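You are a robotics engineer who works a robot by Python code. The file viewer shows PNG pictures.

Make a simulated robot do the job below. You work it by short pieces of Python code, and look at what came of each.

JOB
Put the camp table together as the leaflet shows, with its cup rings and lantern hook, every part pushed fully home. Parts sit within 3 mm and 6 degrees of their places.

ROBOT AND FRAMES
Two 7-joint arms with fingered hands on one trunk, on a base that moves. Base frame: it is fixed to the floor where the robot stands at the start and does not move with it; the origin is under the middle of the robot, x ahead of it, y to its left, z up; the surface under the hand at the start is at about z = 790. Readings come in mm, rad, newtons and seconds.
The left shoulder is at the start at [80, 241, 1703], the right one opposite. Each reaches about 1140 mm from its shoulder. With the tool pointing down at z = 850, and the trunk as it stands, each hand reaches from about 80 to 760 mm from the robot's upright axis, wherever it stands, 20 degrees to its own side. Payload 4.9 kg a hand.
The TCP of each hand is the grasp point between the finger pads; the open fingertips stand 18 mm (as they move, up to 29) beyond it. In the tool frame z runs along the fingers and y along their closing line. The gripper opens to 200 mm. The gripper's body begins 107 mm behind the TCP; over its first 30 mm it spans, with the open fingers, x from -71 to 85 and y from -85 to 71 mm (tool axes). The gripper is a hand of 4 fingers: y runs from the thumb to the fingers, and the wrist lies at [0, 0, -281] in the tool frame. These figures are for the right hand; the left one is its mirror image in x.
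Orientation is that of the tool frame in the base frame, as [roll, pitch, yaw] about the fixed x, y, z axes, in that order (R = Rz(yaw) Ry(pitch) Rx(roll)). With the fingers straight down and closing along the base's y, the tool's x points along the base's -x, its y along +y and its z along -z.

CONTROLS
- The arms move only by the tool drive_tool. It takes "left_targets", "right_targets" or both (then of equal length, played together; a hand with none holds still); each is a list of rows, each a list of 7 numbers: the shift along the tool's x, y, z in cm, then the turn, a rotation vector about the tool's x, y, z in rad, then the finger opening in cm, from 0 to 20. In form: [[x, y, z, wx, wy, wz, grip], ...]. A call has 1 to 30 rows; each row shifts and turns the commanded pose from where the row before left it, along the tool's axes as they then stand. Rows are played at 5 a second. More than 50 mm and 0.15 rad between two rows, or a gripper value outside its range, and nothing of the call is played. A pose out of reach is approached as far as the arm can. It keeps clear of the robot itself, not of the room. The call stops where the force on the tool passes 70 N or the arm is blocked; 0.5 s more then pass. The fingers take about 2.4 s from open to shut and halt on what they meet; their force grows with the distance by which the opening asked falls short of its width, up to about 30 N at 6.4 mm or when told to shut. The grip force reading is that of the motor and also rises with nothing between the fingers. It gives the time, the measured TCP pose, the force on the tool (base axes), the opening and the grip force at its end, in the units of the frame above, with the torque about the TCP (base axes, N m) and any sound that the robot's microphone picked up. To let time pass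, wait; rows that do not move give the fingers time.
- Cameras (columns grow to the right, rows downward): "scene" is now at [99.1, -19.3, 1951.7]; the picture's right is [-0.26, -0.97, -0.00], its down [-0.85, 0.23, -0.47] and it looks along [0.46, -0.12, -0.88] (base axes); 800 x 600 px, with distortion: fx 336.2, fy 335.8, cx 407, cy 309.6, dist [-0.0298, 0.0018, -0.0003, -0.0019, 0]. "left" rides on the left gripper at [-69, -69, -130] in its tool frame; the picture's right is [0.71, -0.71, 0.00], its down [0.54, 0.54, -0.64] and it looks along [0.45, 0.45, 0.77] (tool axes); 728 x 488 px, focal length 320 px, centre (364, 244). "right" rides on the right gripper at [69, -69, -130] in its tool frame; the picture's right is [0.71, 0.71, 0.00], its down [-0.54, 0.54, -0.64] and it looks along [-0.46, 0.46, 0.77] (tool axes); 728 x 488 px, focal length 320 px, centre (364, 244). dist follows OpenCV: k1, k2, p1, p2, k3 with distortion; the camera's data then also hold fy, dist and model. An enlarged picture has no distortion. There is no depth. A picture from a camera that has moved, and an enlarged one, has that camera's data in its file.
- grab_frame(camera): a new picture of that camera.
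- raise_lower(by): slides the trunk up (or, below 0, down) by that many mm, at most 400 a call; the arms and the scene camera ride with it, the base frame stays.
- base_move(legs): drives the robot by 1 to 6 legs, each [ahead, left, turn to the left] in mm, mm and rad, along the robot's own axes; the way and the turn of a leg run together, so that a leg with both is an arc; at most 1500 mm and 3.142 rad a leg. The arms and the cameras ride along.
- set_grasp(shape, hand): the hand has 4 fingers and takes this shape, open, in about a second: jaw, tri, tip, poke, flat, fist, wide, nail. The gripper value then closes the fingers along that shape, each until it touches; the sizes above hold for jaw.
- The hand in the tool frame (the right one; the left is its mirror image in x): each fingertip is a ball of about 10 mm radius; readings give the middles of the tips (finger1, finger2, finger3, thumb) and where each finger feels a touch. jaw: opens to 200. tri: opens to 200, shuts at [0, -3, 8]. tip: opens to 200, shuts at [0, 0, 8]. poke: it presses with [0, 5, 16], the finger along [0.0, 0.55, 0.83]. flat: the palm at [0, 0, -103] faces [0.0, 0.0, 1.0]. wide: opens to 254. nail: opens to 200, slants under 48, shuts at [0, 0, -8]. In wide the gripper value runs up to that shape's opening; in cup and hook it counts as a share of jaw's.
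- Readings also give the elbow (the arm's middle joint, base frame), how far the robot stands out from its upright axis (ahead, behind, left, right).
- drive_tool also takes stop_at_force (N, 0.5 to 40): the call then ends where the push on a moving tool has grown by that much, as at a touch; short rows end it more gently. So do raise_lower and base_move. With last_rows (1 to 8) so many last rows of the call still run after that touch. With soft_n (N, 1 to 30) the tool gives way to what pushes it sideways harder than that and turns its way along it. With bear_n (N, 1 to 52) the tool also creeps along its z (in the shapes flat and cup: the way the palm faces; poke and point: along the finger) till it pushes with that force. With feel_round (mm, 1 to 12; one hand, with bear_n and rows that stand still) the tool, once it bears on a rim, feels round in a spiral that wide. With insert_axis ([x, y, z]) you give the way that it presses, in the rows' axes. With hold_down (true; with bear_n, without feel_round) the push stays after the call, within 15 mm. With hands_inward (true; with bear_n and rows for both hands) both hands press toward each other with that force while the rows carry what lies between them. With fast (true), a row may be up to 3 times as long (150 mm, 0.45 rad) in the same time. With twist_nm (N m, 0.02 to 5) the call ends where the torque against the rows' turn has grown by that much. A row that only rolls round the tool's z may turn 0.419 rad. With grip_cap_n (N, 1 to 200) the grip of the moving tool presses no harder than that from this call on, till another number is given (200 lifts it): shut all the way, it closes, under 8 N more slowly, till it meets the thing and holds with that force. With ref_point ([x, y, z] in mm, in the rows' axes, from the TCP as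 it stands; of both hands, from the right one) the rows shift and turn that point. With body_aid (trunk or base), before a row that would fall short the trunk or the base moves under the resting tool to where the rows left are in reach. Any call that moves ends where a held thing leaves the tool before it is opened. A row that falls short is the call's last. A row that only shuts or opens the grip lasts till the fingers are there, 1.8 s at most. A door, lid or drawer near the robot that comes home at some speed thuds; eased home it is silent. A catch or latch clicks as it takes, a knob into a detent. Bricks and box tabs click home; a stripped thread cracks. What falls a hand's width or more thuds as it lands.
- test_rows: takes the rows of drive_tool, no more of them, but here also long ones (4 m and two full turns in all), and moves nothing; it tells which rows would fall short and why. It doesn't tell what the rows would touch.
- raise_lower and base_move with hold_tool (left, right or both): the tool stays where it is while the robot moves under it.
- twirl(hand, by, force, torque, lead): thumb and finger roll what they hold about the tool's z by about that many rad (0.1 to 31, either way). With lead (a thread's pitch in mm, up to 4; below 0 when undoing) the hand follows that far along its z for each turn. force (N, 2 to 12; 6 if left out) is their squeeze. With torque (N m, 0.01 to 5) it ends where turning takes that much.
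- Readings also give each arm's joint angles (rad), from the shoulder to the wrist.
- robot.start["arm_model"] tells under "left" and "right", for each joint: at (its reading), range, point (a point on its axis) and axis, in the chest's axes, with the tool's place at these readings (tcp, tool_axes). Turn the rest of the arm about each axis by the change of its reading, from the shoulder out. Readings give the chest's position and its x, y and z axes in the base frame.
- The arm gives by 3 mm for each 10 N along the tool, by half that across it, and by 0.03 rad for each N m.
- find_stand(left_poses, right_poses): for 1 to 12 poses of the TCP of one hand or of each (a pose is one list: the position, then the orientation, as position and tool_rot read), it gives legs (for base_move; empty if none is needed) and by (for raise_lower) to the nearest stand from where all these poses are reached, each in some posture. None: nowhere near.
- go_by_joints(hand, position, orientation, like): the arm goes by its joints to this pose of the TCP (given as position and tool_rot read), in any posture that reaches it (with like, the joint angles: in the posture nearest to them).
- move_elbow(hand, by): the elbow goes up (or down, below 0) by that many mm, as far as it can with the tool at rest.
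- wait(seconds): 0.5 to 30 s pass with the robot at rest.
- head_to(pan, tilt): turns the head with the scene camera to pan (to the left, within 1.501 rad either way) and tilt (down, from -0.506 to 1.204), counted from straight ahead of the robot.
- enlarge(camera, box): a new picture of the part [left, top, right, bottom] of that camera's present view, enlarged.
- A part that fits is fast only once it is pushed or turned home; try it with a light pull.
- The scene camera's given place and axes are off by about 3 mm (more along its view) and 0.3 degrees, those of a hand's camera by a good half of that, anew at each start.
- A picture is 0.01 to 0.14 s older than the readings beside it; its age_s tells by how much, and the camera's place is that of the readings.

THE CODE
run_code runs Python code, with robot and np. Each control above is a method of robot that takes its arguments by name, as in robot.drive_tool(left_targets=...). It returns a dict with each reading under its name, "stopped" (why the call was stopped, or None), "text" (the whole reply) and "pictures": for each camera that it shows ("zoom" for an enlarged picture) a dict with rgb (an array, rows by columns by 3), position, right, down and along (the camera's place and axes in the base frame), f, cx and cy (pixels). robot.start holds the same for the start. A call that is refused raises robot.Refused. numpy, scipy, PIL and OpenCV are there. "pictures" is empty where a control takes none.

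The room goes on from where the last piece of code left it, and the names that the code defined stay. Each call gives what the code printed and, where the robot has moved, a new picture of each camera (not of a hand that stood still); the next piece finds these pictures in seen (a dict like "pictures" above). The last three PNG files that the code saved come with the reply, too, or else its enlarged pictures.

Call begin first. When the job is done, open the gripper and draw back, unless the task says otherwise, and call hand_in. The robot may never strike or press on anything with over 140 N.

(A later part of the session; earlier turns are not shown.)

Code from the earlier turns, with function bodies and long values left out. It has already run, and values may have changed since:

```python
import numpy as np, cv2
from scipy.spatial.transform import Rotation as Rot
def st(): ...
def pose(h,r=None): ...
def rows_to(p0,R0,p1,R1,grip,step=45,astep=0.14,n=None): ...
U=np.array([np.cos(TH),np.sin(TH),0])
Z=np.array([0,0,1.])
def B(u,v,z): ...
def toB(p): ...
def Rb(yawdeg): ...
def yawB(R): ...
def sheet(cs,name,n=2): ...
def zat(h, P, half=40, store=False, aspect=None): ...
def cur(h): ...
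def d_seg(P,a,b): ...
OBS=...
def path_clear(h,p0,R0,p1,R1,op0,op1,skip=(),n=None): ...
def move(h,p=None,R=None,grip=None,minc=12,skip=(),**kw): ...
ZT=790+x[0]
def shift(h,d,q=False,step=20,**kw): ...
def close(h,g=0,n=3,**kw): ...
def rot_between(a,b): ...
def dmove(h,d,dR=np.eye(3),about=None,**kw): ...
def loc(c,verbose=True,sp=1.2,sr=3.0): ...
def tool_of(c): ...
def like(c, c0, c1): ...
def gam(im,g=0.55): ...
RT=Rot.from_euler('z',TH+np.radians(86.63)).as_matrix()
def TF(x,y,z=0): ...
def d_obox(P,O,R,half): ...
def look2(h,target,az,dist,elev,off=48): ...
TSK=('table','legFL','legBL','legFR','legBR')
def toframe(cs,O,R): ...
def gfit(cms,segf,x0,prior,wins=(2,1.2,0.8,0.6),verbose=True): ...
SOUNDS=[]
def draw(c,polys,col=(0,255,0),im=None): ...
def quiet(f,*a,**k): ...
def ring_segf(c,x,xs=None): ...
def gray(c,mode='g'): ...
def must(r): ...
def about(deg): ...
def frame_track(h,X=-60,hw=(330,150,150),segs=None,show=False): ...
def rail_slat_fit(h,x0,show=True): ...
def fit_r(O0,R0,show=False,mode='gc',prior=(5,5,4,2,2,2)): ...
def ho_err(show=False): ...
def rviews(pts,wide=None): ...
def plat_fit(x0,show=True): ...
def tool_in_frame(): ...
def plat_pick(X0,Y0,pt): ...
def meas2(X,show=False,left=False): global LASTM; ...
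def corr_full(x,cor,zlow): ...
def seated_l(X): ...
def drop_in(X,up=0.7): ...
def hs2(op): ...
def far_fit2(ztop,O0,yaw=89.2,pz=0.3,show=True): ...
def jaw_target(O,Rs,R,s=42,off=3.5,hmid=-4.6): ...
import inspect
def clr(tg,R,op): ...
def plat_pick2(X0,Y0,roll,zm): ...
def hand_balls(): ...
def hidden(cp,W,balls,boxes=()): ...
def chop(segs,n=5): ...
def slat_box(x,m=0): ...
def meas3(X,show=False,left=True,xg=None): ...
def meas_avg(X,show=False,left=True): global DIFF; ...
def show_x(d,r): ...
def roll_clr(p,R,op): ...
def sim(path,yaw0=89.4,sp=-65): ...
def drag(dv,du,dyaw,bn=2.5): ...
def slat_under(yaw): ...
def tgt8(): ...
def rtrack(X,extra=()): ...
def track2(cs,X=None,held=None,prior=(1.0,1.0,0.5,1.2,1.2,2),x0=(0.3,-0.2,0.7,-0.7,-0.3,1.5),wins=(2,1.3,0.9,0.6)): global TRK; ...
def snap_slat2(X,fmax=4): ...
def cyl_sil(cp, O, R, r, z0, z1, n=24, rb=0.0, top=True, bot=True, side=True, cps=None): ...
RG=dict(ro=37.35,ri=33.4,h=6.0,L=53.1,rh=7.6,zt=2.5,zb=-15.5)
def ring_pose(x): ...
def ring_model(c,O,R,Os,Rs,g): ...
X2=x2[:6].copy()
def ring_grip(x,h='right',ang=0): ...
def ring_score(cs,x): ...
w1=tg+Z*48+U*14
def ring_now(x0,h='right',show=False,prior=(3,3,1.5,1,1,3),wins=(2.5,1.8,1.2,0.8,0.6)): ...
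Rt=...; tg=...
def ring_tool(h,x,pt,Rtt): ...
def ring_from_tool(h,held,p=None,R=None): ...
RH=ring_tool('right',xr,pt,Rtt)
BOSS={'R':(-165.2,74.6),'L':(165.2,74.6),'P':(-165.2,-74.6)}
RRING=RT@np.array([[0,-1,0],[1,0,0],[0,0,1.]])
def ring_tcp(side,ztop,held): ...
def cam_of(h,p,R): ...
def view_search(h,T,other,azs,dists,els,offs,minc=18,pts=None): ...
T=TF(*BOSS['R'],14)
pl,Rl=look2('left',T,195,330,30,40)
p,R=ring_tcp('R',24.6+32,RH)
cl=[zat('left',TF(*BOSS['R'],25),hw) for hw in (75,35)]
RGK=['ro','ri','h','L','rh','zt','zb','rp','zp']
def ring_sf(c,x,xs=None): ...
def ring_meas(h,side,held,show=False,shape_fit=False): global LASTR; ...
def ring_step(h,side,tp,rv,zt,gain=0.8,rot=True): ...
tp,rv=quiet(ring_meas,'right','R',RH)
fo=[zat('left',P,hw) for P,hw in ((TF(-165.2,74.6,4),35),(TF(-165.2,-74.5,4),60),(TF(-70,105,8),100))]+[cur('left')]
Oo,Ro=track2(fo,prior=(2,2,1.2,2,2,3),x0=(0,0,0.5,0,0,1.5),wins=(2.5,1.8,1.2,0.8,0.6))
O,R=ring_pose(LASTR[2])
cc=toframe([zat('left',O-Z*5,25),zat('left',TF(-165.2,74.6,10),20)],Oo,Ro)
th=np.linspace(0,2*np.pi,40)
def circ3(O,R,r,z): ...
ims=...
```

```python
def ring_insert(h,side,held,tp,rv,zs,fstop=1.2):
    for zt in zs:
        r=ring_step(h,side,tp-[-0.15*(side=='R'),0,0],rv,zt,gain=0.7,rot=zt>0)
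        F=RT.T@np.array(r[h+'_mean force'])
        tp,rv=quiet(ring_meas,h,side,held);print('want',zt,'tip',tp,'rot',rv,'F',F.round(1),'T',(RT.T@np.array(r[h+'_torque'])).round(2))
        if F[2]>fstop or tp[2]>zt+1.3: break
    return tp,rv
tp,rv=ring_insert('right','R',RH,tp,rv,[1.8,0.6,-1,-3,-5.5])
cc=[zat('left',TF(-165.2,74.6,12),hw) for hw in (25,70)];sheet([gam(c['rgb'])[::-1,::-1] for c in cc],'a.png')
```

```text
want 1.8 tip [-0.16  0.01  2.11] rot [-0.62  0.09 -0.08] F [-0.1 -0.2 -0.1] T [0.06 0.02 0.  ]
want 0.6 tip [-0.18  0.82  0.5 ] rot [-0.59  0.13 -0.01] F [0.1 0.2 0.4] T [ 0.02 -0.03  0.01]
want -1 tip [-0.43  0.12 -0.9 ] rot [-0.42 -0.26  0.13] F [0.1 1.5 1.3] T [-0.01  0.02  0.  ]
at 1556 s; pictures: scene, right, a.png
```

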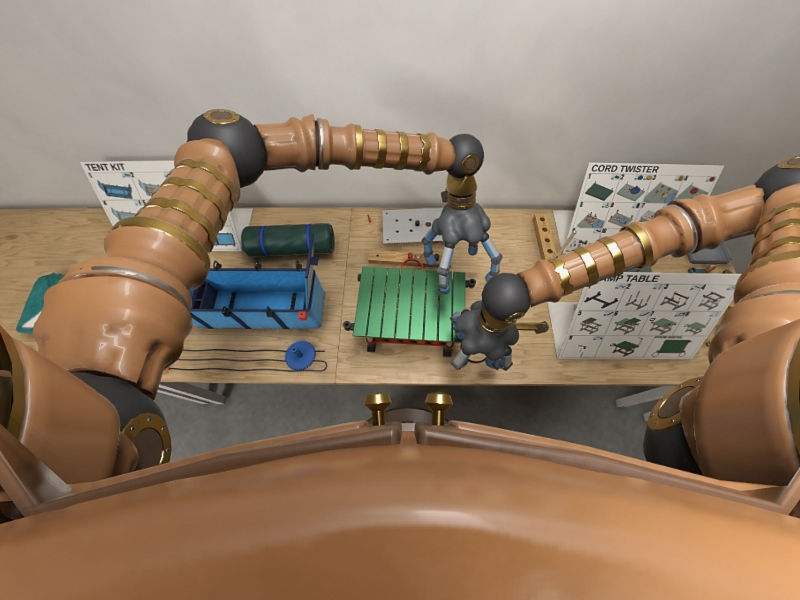

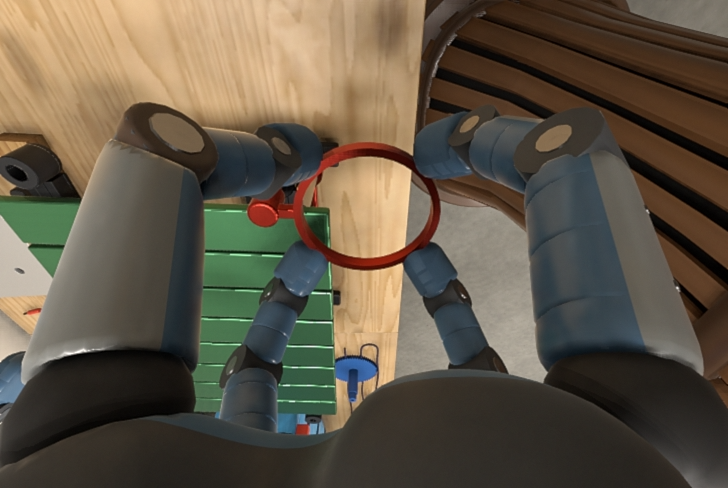

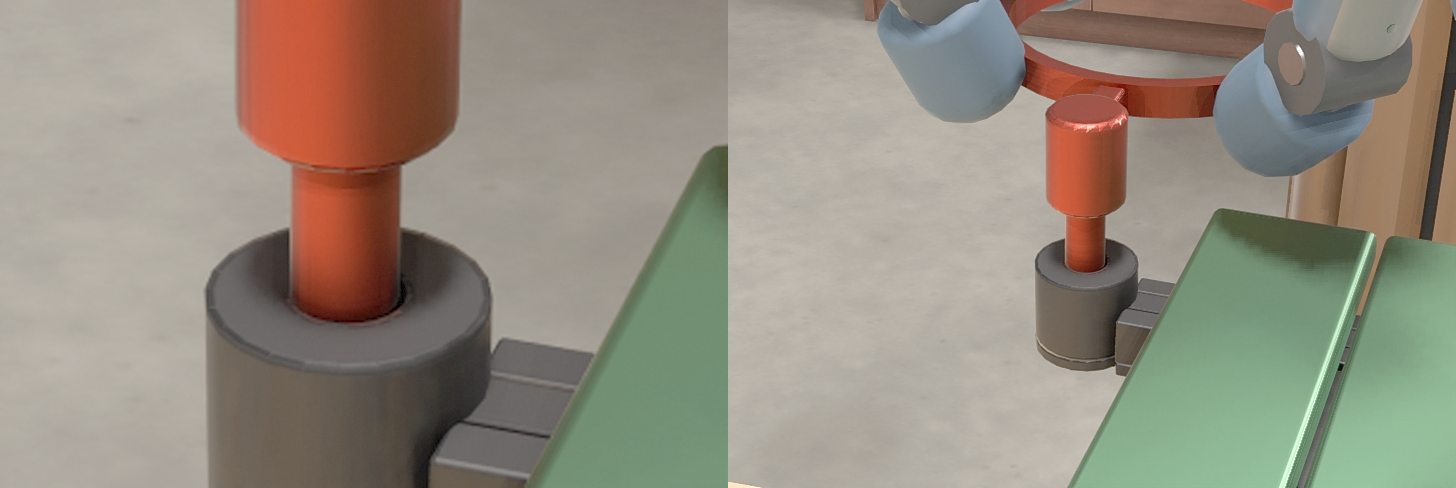

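```python
def ring_down(h,side,held,tp,F,n,dz=1.6,fstop=2.5,zend=-15.2):
    n0=len(SOUNDS)
    for i in range(n):
        lat=np.clip(0.3*np.sign(F[:2])*np.maximum(abs(F[:2])-0.3,0),-0.5,0.5)
        d=np.r_[lat,-min(dz,max(0.7,tp[2]-zend))]
        must(shift(h,RT@d,step=3,q=True));r=st();F=RT.T@np.array(r[h+'_mean force'])
        tp,rv=quiet(ring_meas,h,side,held);print('d',d,'tip',tp,'rot',rv,'F',F.round(1))
        if F[2]>fstop or len(SOUNDS)>n0 or abs(rv).max()>2.5: break
    return tp,rv,F
tp,rv,F=ring_down('right','R',RH,tp,np.array([1.0,1.7,1.3]),7)
cc=[zat('left',TF(-165.2,74.6,12),hw) for hw in (25,70)];sheet([gam(c['rgb'])[::-1,::-1] for c in cc],'a.png')
```

```text
d [ 0.21  0.42 -1.6 ] tip [-0.32  0.21 -2.89] rot [-0.04 -0.19 -0.16] F [0.2 1.1 0.3]
d [ 0.    0.24 -1.6 ] tip [-0.02  0.46 -4.94] rot [ 0.18 -0.39 -0.14] F [ 0.  -0.3 -0.2]
d [ 0.  -0.  -1.6] tip [ 0.01  0.45 -6.4 ] rot [-0.08  0.04  0.22] F [-0.6  0.1 -0.1]
d [-0.1  0.  -1.6] tip [ 0.06  0.66 -7.63] rot [-0.34 -0.2   0.23] F [-0.6 -0.4  0.3]
d [-0.09 -0.02 -1.6 ] tip [ 0.02  0.58 -9.52] rot [-0.25 -0.27  0.47] F [-0.3 -0.  -0.6]
d [-0.01 -0.   -1.6 ] tip [  0.1    0.64 -11.12] rot [ 0.02 -0.2   0.43] F [0.  0.2 0.1]
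d [ 0.   0.  -1.6] tip [ -0.12   0.84 -12.29] rot [-0.4  -0.17  0.26] F [-0.4 -0.5 -0.3]
at 1564 s; pictures: scene, right, a.png
```

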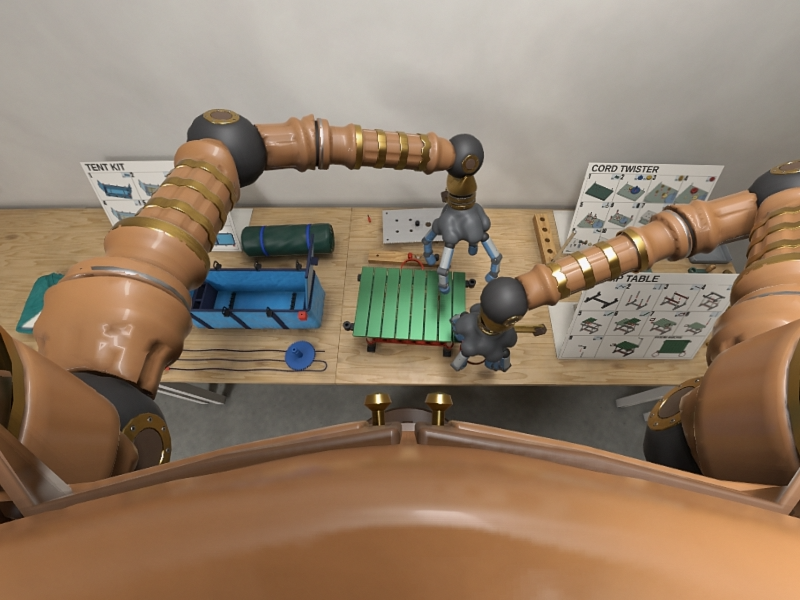

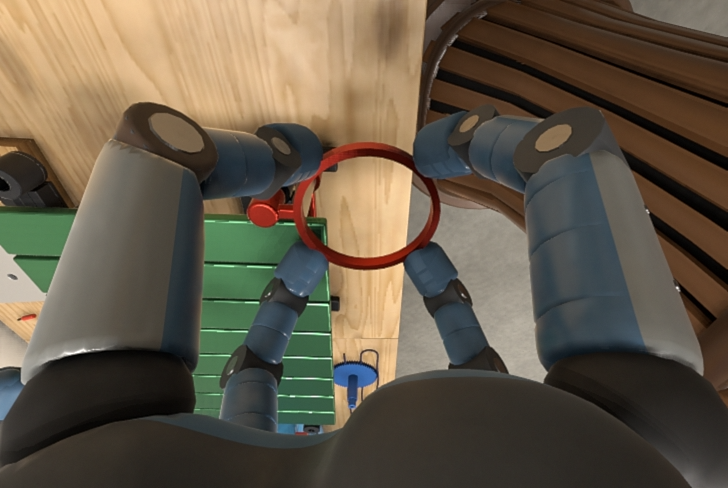

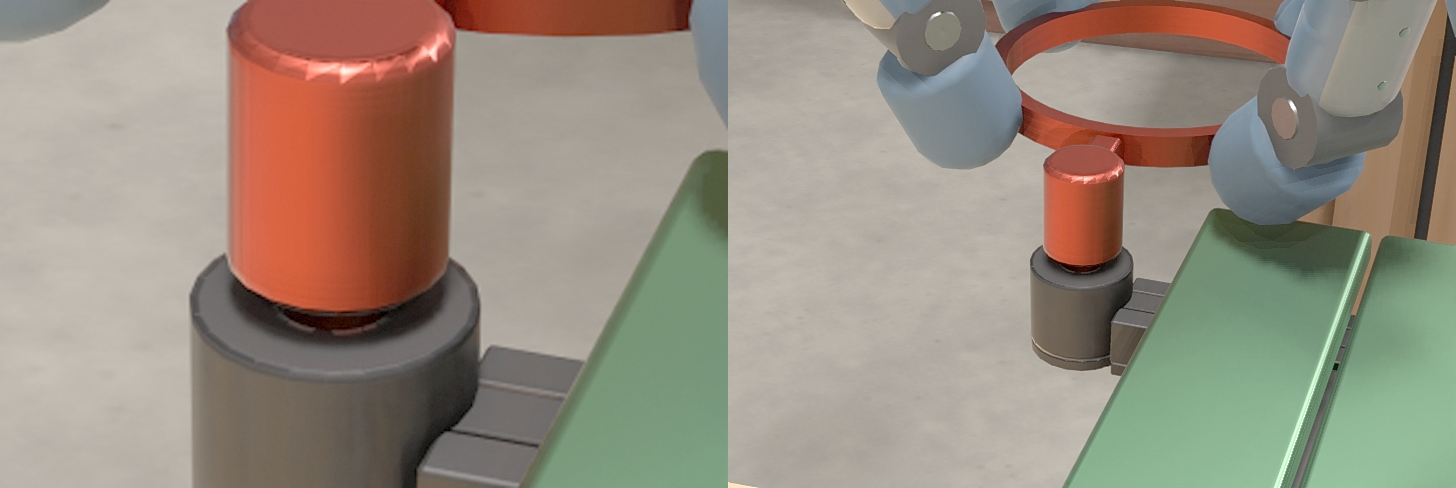

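```python
tp,rv,F=ring_down('right','R',RH,tp,F,6,dz=1.2,fstop=2.5)
print(SOUNDS[-2:])
cc=[zat('left',TF(-165.2,74.6,12),hw) for hw in (25,70)];sheet([gam(c['rgb'])[::-1,::-1] for c in cc],'a.png')
```

```text
d [-0.03 -0.06 -1.2 ] tip [ -0.39   0.77 -13.65] rot [-0.07 -0.3  -0.23] F [ 0.3  0.2 -0. ]
d [ 0.   0.  -1.2] tip [ -0.27   0.51 -14.83] rot [ 0.07  0.07 -0.06] F [ 0.2 -0.1 -0.4]
d [ 0.  -0.  -0.7] tip [ -0.26   0.19 -14.7 ] rot [-0.41  0.03 -0.23] F [0.1 0.4 0.7]
   ## sound 1567.3 heard: snap
d [ 0.    0.03 -0.7 ] tip [ -0.25   0.52 -14.68] rot [-0.1  -0.32 -0.25] F [-0.5  0.4  3.2]
[(1493.1, 'heard: snap'), (1567.3, 'heard: snap')]
at 1568 s; pictures: scene, a.png
```

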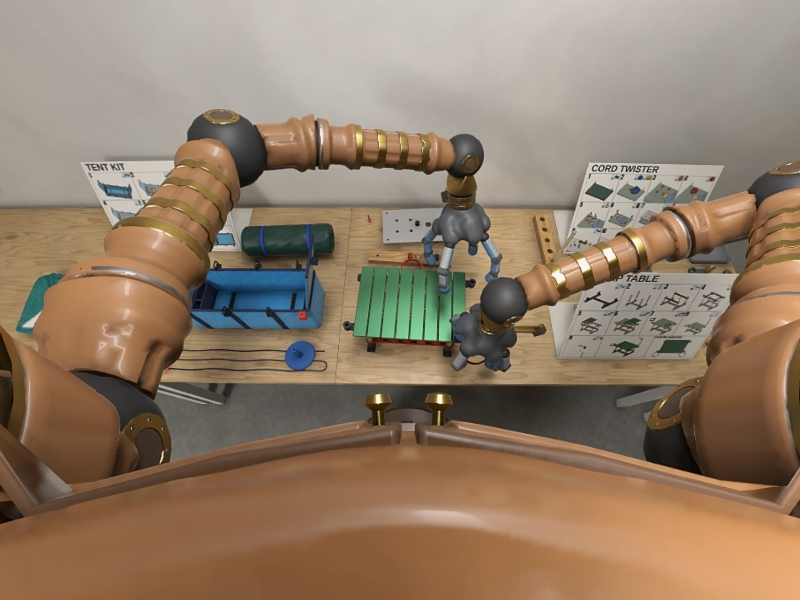

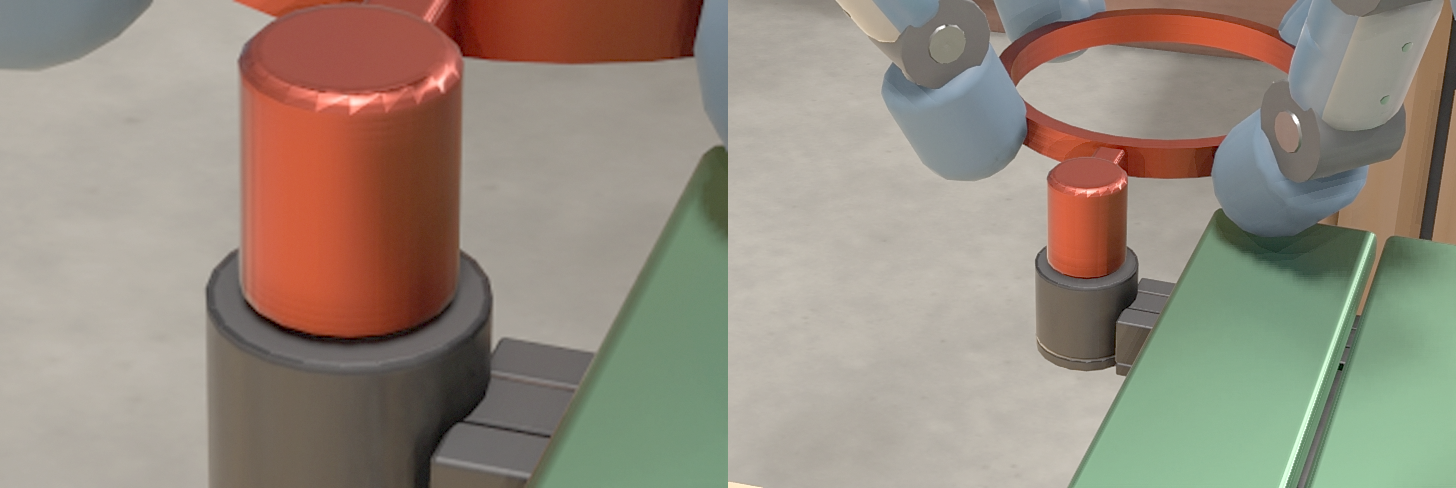

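```python
shift('right',Z*0.6,step=3,q=True)
close('right',9.0,3);r=st();print(r.get('right_touch'))
must(shift('right',Z*45,step=8,stop_at_force=3));st()
def ring_check(h,side):
    bx,by=BOSS[side];p,R=pose(h);O=TF(bx,by,26.6)
    held=(R.T@(O-p),R.T@RRING)
    return ring_meas(h,side,held,show=True)
ring_check('right','R')
```

```text
right B [425.   15.3 977.9] yaw 43.5 zdir [0.005, -0.008, -1.0] F [-1.  -0.1 -0.4] T [-0.04  0.05  0.01] w 89.1 gf 0.0 q [0.8, 1.42, -2.38, 2.43, 0.81, -1.22, -0.49] 
   tips [[55.5, -0.3, 9.1], [0.3, 54.7, 7.6], [-54.1, 0.6, 7.7], [-0.1, -54.4, 8.2]]
None
right B [ 425.1   14.3 1022.7] yaw 43.5 zdir [0.005, -0.008, -1.0] F [ 0.1 -0.3 -0.5] T [ 0.02 -0.01 -0.04] w 89.1 gf 0.0 q [0.81, 1.49, -2.3, 2.51, 0.89, -1.25, -0.48] 
loc n 797 corr [-1.22  1.33 -0.41 -1.84  0.93  0.18] med 0.15
gfit [(27, 0.17), (7, 0.03), (32, 0.06), (51, 0.09), (70, 0.23), (80, 0.3)]
track2 [ 0.16 -0.33  0.46 -1.53 -0.67  1.89]
gfit [(119, 0.19), (52, 0.23)]
gfit [(41, 0.18), (12, 0.39), (49, 0.34), (3, 0.65), (20, 0.16), (68, 0.1), (78, 0.3), (96, 0.25)]
track2 [ 0.65 -0.86  0.97  1.73  0.07  1.94]
gfit [(117, 0.2), (57, 0.2), (57, 0.12)]
gfit [(53, 0.1)]
tip own [ -0.69   0.05 -13.54] other [ -0.12  -0.01 -14.6 ] both [ -0.12   0.2  -14.38] rot [-0.61 -0.32 -0.67]
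at 1573 s; pictures: scene, right, a.png
```

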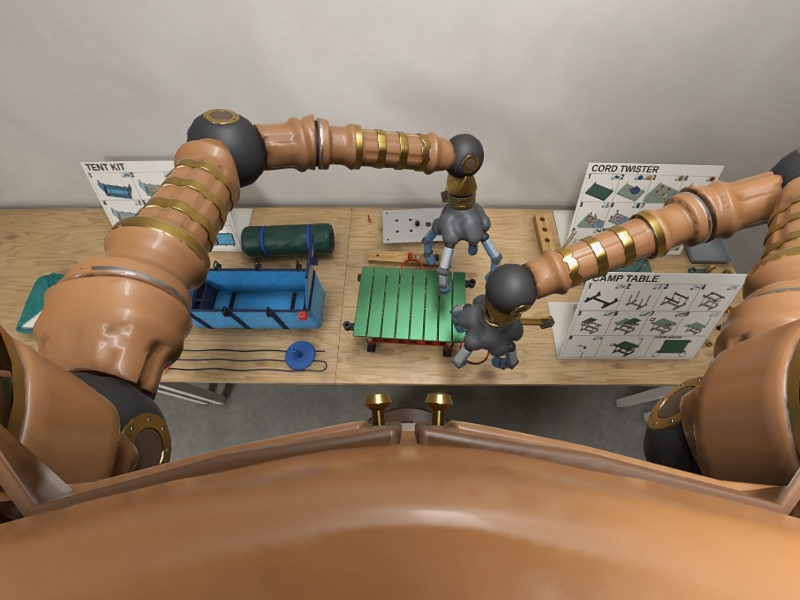

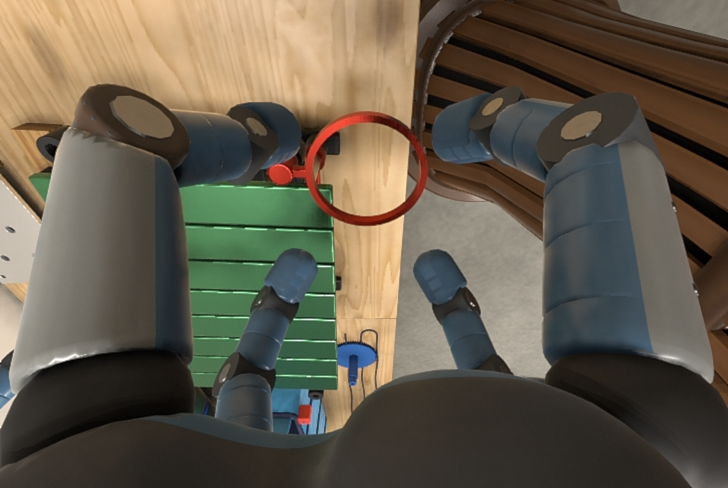

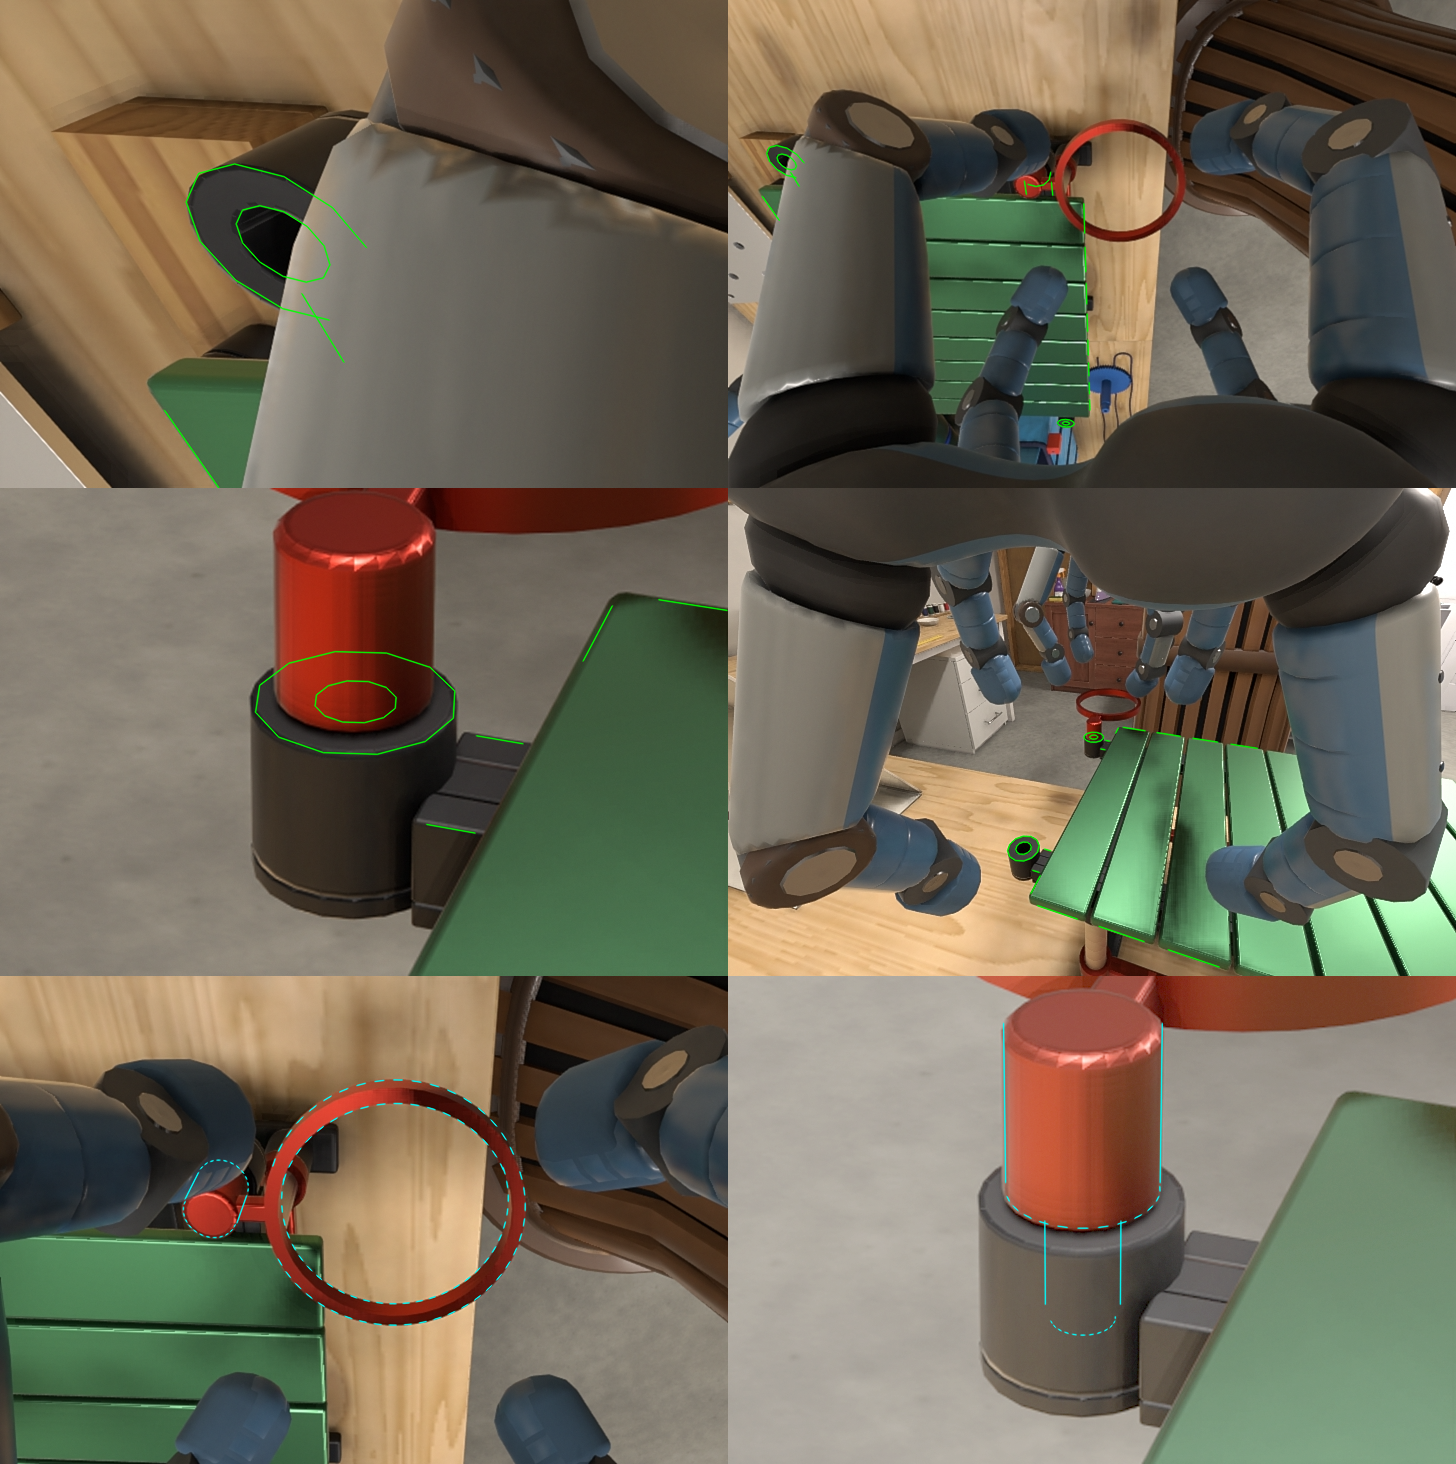

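```python
OBS['ringR']=lambda P:d_obox(P,TF(-165.2,115,18),RT,(38,50,11))
move('right',B(430,10,1100),skip=('ringR',))
move('left',pl+Z*100,Rl,step=25)
move('left',B(640,260,1200),Rb(135))
move('left',B(560,450,1230),Rb(190))
OBS['hook']=lambda P:np.minimum(d_seg(P,B(791,88,830),B(795,160,830))-2.5,d_seg(P,B(791,88,815),B(791,88,830))-9)
for ang in (-15,-19,-22):
    tg,Rt=ring_grip(X2,ang=ang);w1=tg+Z*48+U*16;w2=tg+Z*21+U*1
    print(ang,toB(tg),yawB(Rt),{k:v for k,v in path_clear('right',w2,Rt,tg,Rt,86,86).items() if v<40},{k:v for k,v in path_clear('right',w1,Rt,w2,Rt,86,86).items() if v<40},{k:v for k,v in path_clear('right',w1+Z*100,Rt,w1,Rt,86,86).items() if v<40})
tg,Rt=ring_grip(X2,ang=-19);w1=tg+Z*48+U*18;w2=tg+Z*21+U*1
p,R=ring_tcp('L',24.6+14,(RH[0],Rt.T@ring_pose(X2)[1]));print(yawB(R),robot.test_rows(right_targets=rows_to(*pose('right'),p,R,7,n=12))['text'][:200])
move('right',B(600,100,1100),Rt,grip=8.6)
move('right',w1+Z*150,Rt)
move('right',w1,Rt,step=15,minc=6);st()
xr,(pt,Rtt)=ring_now(X2,show=True)
```

```text
Traceback (most recent call last):
  File "code266", line 2, in <module>
    move('right',B(430,10,1100),skip=('ringR',))
    ~~~~^^^^^^^^^^^^^^^^^^^^^^^^^^^^^^^^^^^^^^^^
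  File "code34", line 22, in move
    return _move(h,p,R,grip,**kw)
  File "code41", line 17, in _move
    if not t.startswith('every row is in reach'): raise RuntimeError('not in reach: '+t)
                                                  ^^^^^^^^^^^^^^^^^^^^^^^^^^^^^^^^^^^^^^
RuntimeError: not in reach: right hand would fall short: row 2 (row 2: joint 4 at its end (1 is at the shoulder); short by 30.0 mm and 0.0 rad; the last pose is in reach with the trunk moved by 50.0 mm; with body_aid the robot looks for a place from which the rows are in reach)
right fingertips at the last pose, as now bent (base frame): [[369.0, -128.0, 1091.0], [391.0, -54.0, 1091.0], [465.0, -76.0, 1092.0], [444.0, -150.0, 1092.0]]
at 1573 s; pictures: scene
```

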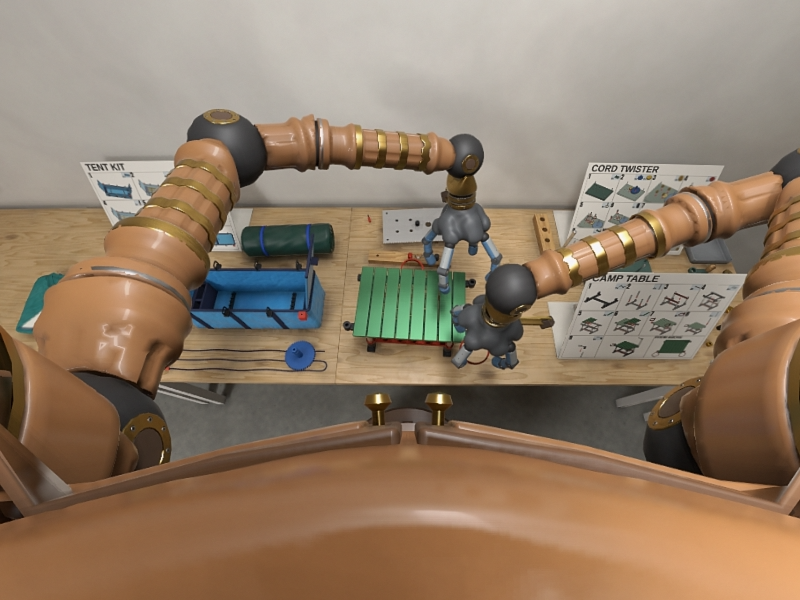

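```python
move('left',pl+Z*100,Rl,step=25)
move('left',B(640,260,1200),Rb(135))
move('left',B(560,450,1230),Rb(190))
move('right',B(500,15,1080))
OBS['hook']=lambda P:np.minimum(d_seg(P,B(791,88,830),B(795,160,830))-2.5,d_seg(P,B(791,88,815),B(791,88,830))-9)
for ang in (-15,-19,-22):
    tg,Rt=ring_grip(X2,ang=ang);w1=tg+Z*48+U*16;w2=tg+Z*21+U*1
    print(ang,toB(tg),yawB(Rt),{k:v for k,v in path_clear('right',w2,Rt,tg,Rt,86,86).items() if v<40},{k:v for k,v in path_clear('right',w1,Rt,w2,Rt,86,86).items() if v<40},{k:v for k,v in path_clear('right',w1+Z*100,Rt,w1,Rt,86,86).items() if v<40})
tg,Rt=ring_grip(X2,ang=-19);w1=tg+Z*48+U*18;w2=tg+Z*21+U*1
p,R=ring_tcp('L',24.6+14,(RH[0],Rt.T@ring_pose(X2)[1]));print(yawB(R),robot.test_rows(right_targets=rows_to(*pose('right'),p,R,7,n=12))['text'][:200])
move('right',B(600,100,1100),Rt,grip=8.6)
move('right',w1+Z*150,Rt)
move('right',w1,Rt,step=15,minc=6);st()
xr,(pt,Rtt)=ring_now(X2,show=True)
```

```text
left B [ 623.3   52.4 1137.5] yaw 58.4 zdir [-0.329, -0.088, -0.94] F [ 0.4  0.3 -0.4] T [ 0.   -0.01 -0.01] w 138.6 gf 0.1 q [0.2, 1.46, -1.74, 1.59, 1.81, -1.38, -2.32] 
left B [ 641.9  259.9 1197.8] yaw 134.8 zdir [-0.003, 0.001, -1.0] F [ 0.5 -0.1 -0.6] T [ 0.03 -0.   -0.04] w 138.6 gf 0.1 q [0.61, 1.76, -1.81, 2.08, 1.62, -1.27, -0.92] 
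left B [ 560.   449.6 1229.8] yaw -170.1 zdir [-0.002, -0.005, -1.0] F [-0.8 -1.   0.1] T [-0.01  0.01 -0.03] w 138.6 gf 0.1 q [1.13, 1.87, -1.77, 2.38, 1.64, -1.21, -0.2] 
right B [ 498.    14.9 1080. ] yaw 43.5 zdir [0.005, -0.008, -1.0] F [ 0.7 -0.5  0.2] T [ 0.   -0.01  0.02] w 89.2 gf 0.0 q [0.82, 1.63, -2.12, 2.43, 1.16, -1.18, -0.65] 
-15 [743.44 168.92 834.87] 37.03952401038903 {'table': 12.2, 'hook': 0.3} {'table': 12.2, 'hook': 9.5} {'table': 15.1, 'hook': 30.1}
-19 [743.44 168.92 834.87] 33.04625927013241 {'table': 9.6, 'hook': 3.2} {'table': 9.6, 'hook': 11.5} {'table': 11.6, 'hook': 30.0}
-22 [743.44 168.92 834.87] 30.05109172296061 {'table': 7.8, 'hook': 5.6} {'table': 7.8, 'hook': 13.1} {'table': 9.2, 'hook': 30.2}
22.629999999999978 every row is in reach
right fingertips at the last pose, as now bent (base frame): [[474.0, 226.0, 982.0], [521.0, 288.0, 983.0], [582.0, 241.0, 983.0], [536.0, 179.0, 983.0]]
right B [ 599.3   99.5 1100.9] yaw 32.7 zdir [0.04, 0.042, -0.998] F [ 0.7  0.3 -0.3] T [ 0.01 -0.01  0.01] w 86.1 gf 0.0 q [0.66, 1.6, -1.96, 2.19, 1.31, -1.2, -0.56] 
right B [ 761.9  169.  1033.6] yaw 33.0 zdir [0.045, 0.036, -0.998] F [ 0.3 -0.6  1.4] T [0.02 0.01 0.01] w 86.1 gf 0.1 q [0.41, 1.46, -1.94, 1.61, 1.4, -1.16, -0.88] 
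right B [762.5 169.7 881.9] yaw 33.0 zdir [0.046, 0.039, -0.998] F [-0.3 -0.6 -0.5] T [-0.02 -0.01  0.02] w 86.1 gf 0.2 q [0.33, 1.28, -2.06, 1.38, 1.3, -1.0, -0.94] 
gfit [(115, 0.17), (63, 0.13)]
ring [796.45 175.62 831.8    2.94  -2.64 187.36]
at 1589 s; pictures: scene, right, left, a.png
```

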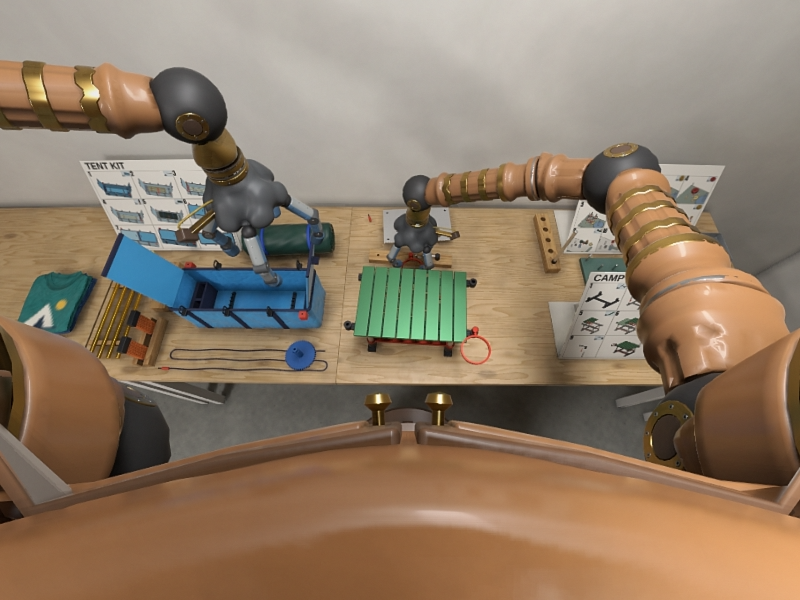

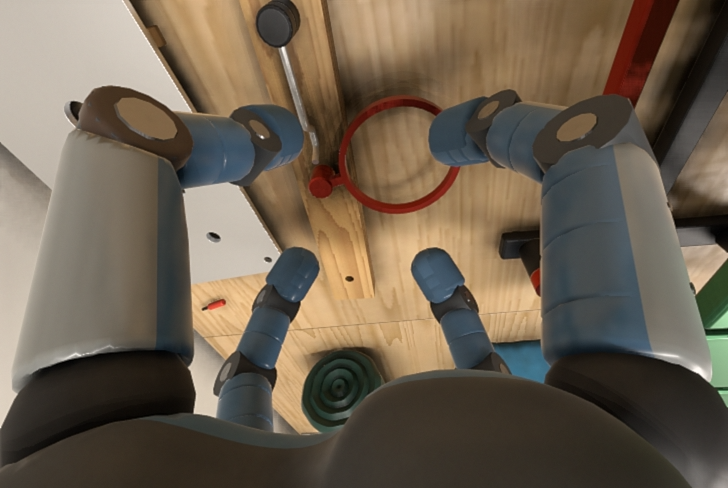

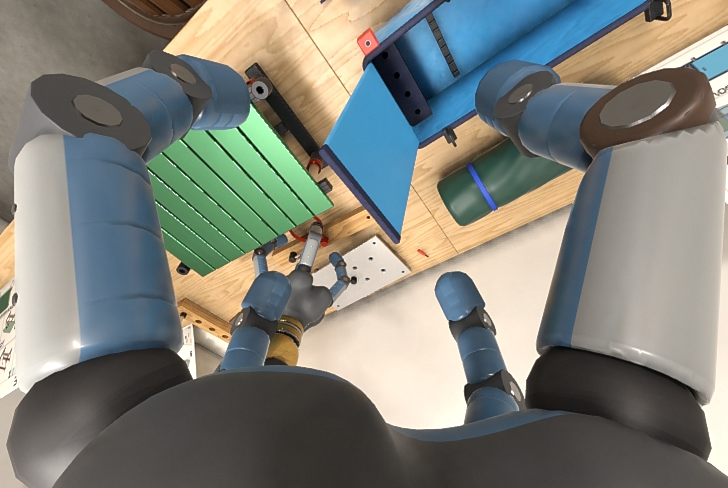

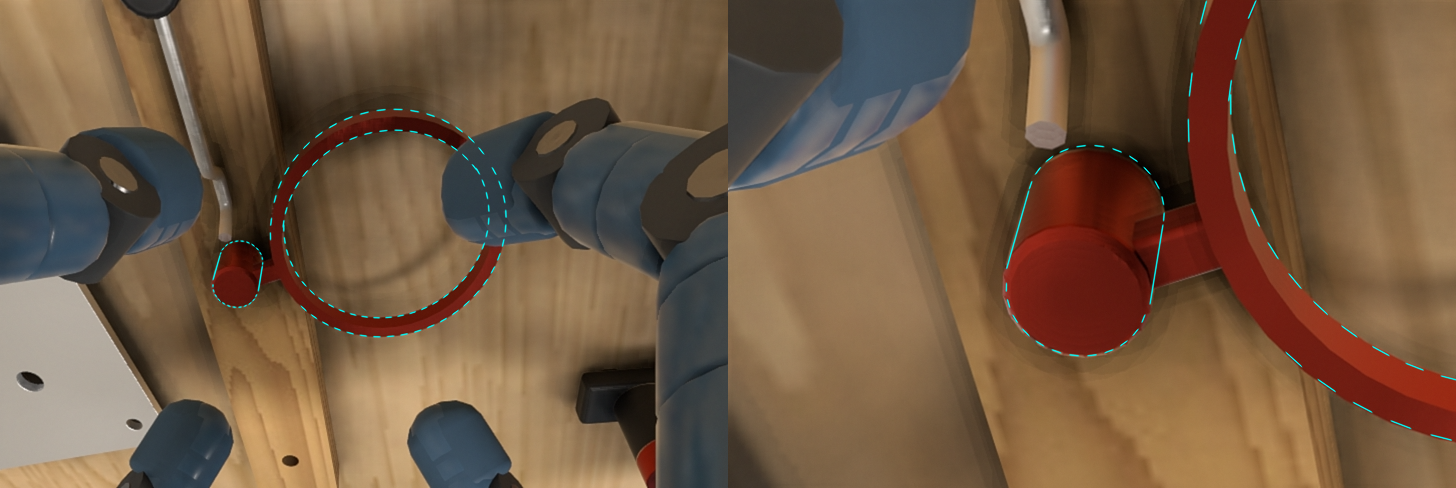

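```python
exec(inspect.getsource(ring_model).replace("g['zb'],g['zt']","g['zb']+1.1,g['zt']"))
xr,(pt,Rtt)=ring_now(X2)
ANG=-20
tg,Rt=ring_grip(xr,ang=ANG)
dR=Rt@Rtt.T
dmove('right',tg+Z*21+U*1-pt,dR,stop_at_force=2);st()
xr,(pt,Rtt)=ring_now(xr);tg,Rt=ring_grip(xr,ang=ANG);print('err',toB(tg-pt),np.degrees(toB(Rot.from_matrix(Rt@Rtt.T).as_rotvec())))
r=shift('right',tg+Z*0.6-pt,step=2.5,stop_at_force=1.2);r=st();print(r.get('right_touch'))
for i in range(3):
    xr,(pt,Rtt)=ring_now(xr);tg,Rt=ring_grip(xr,ang=ANG);e=tg+Z*0.3-pt;print('err',toB(e))
    if np.linalg.norm(e)<0.8: break
    shift('right',e*0.8,step=2,q=True);st()
xr,(pt,Rtt)=ring_now(xr,show=True)
```

```text
gfit [(117, 0.14), (65, 0.09)]
ring [796.5  175.68 831.67   2.9   -2.65 187.35]
right B [743.5 169.3 855.9] yaw 32.6 zdir [0.045, 0.051, -0.998] F [-0.9  0.1 -0.1] T [-0.01  0.01 -0.01] w 86.1 gf 0.0 q [0.34, 1.23, -2.08, 1.38, 1.25, -0.97, -0.91] 
gfit [(132, 0.13), (62, 0.15)]
ring [796.15 176.11 830.52   2.85  -2.58 187.27]
err [ -1.02   0.65 -22.08] [-0.08 -0.1  -0.31]
right B [744.7 170.6 834.1] yaw 32.6 zdir [0.045, 0.051, -0.998] F [0.  0.3 0.2] T [0.02 0.01 0.02] w 86.1 gf 0.0 q [0.32, 1.2, -2.09, 1.33, 1.25, -0.94, -0.92] 
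None
gfit [(129, 0.14), (62, 0.09)]
ring [795.93 175.63 831.6    2.79  -2.79 187.07]
err [ 0.02 -0.41  0.14]
gfit [(127, 0.14), (62, 0.12)]
ring [795.91 175.59 831.66   2.85  -2.71 187.12]
at 1594 s; pictures: scene, right, a.png
```

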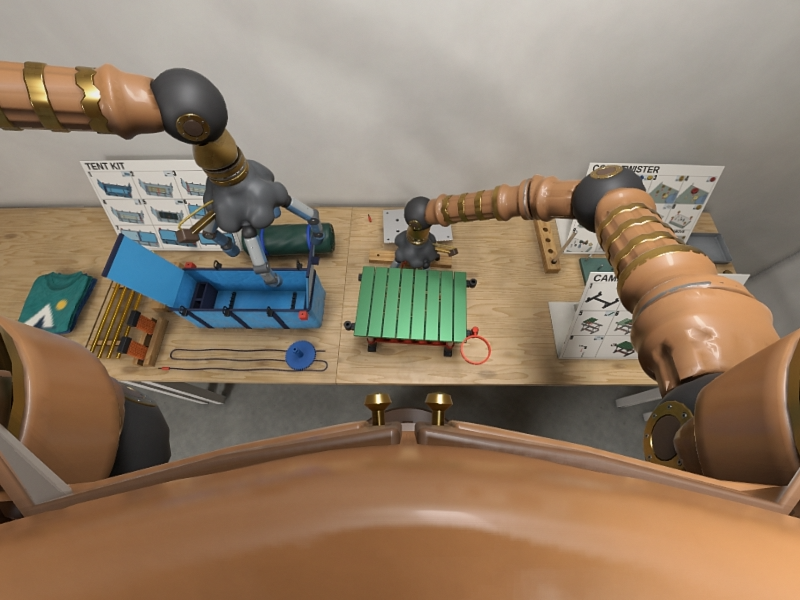

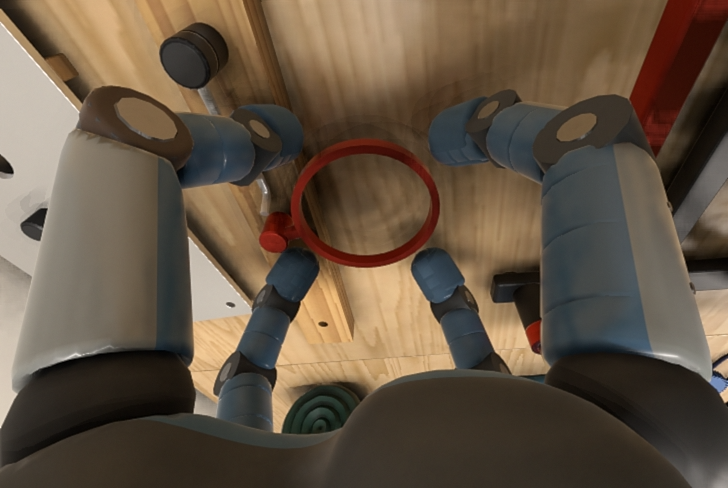

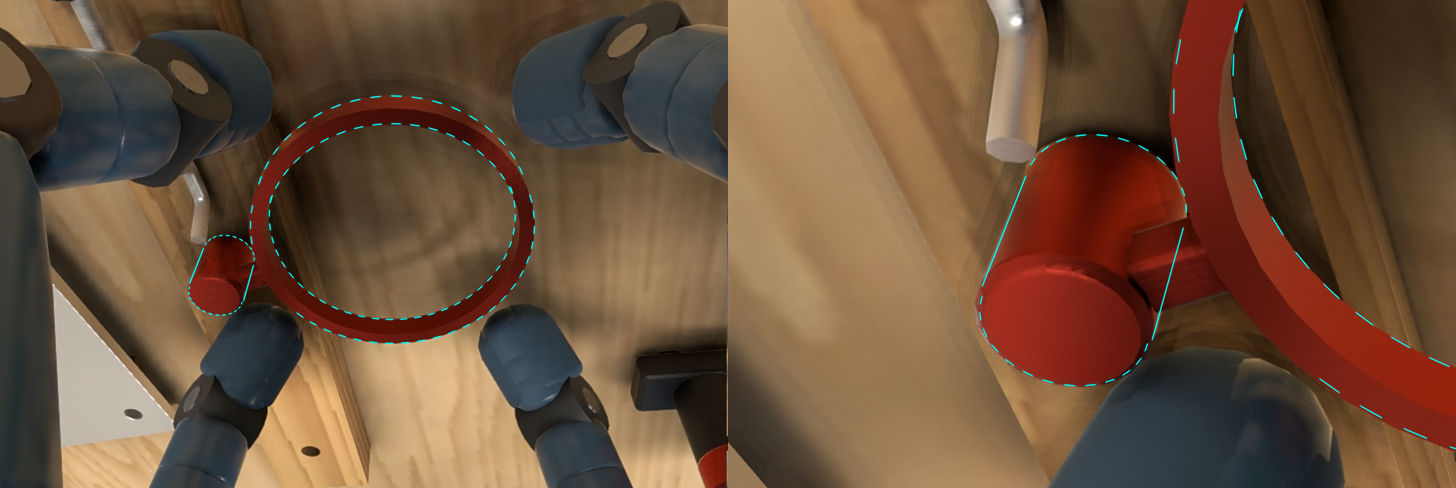

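```python
close('right',6.0,3,grip_cap_n=8);r=st();t=r.get('right_touch');print(t)
assert t and all(a is not None for a in t)
xr,(pt,Rtt)=ring_now(xr);O,R=ring_pose(xr);print('in tool',Rtt.T@(O+R@[RG['L'],0,-RG['h']/2]-pt))
RH=ring_tool('right',xr,pt,Rtt)
r=dmove('right',Z*2.0,rot_between(R[:,2],Z),about=O+R@[0,0,-25],stop_at_force=2.5)
for i in range(5):
    r=shift('right',Z*4.5,step=1.5,stop_at_force=2.5,q=True);print(toB(pose('right')[0]),r['right_ft_force'],r['stopped'])
    if r['stopped']: break
r=st();print(r.get('right_touch'))
xr,(pt,Rtt)=ring_now(ring_from_tool('right',RH),show=True);RH=ring_tool('right',xr,pt,Rtt);print(RH[0])
```

```text
right B [744.7 170.7 834.1] yaw 32.6 zdir [0.045, 0.051, -0.998] F [-0.9  0.6 -0.8] T [-0.04  0.03  0.02] w 69.5 gf 8.1 q [0.32, 1.2, -2.09, 1.33, 1.25, -0.94, -0.92] 
   tips [[43.9, -0.7, 7.7], [1.0, 44.6, 7.6], [-45.2, -0.1, 7.4], [-0.2, -42.5, 7.8]]
[[35.9, 1.7, 8.1], [0.7, 36.9, 8.0], [-37.2, -1.0, 8.4], [-1.1, -36.2, 8.1]]
gfit [(120, 0.14), (59, 0.12)]
ring [795.93 175.81 831.83   2.48  -2.74 186.18]
in tool [-0.3   0.46  7.72]
right B [744.3 171.6 838.3] yaw 32.6 zdir [-0.004, 0.012, -1.0] F [0.1 1.3 0.4] T [0.01 0.02 0.01] w 69.5 gf 7.9 q [0.28, 1.2, -2.06, 1.28, 1.32, -1.0, -0.97] 
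[743.69 172.15 842.3 ] [0.4, 0.3, -0.7] None
[743.23 171.92 848.3 ] [-0.1, -0.2, 0.1] None
[743.76 171.86 854.  ] [1.3, -0.6, -1.2] None
[743.28 171.73 856.5 ] [-1.0, 0.1, -0.2] None
[743.02 171.55 860.7 ] [-0.6, 0.3, -0.1] None
[[35.5, 0.8, 8.2], [1.0, 37.3, 7.2], [-37.8, -1.6, 8.2], [-0.1, -35.6, 8.2]]
gfit [(129, 0.11), (63, 0.09)]
ring [797.13 177.56 856.44   0.57   0.53 186.32]
[-47.39 -23.46   4.32]
at 1603 s; pictures: scene, right, a.png
```

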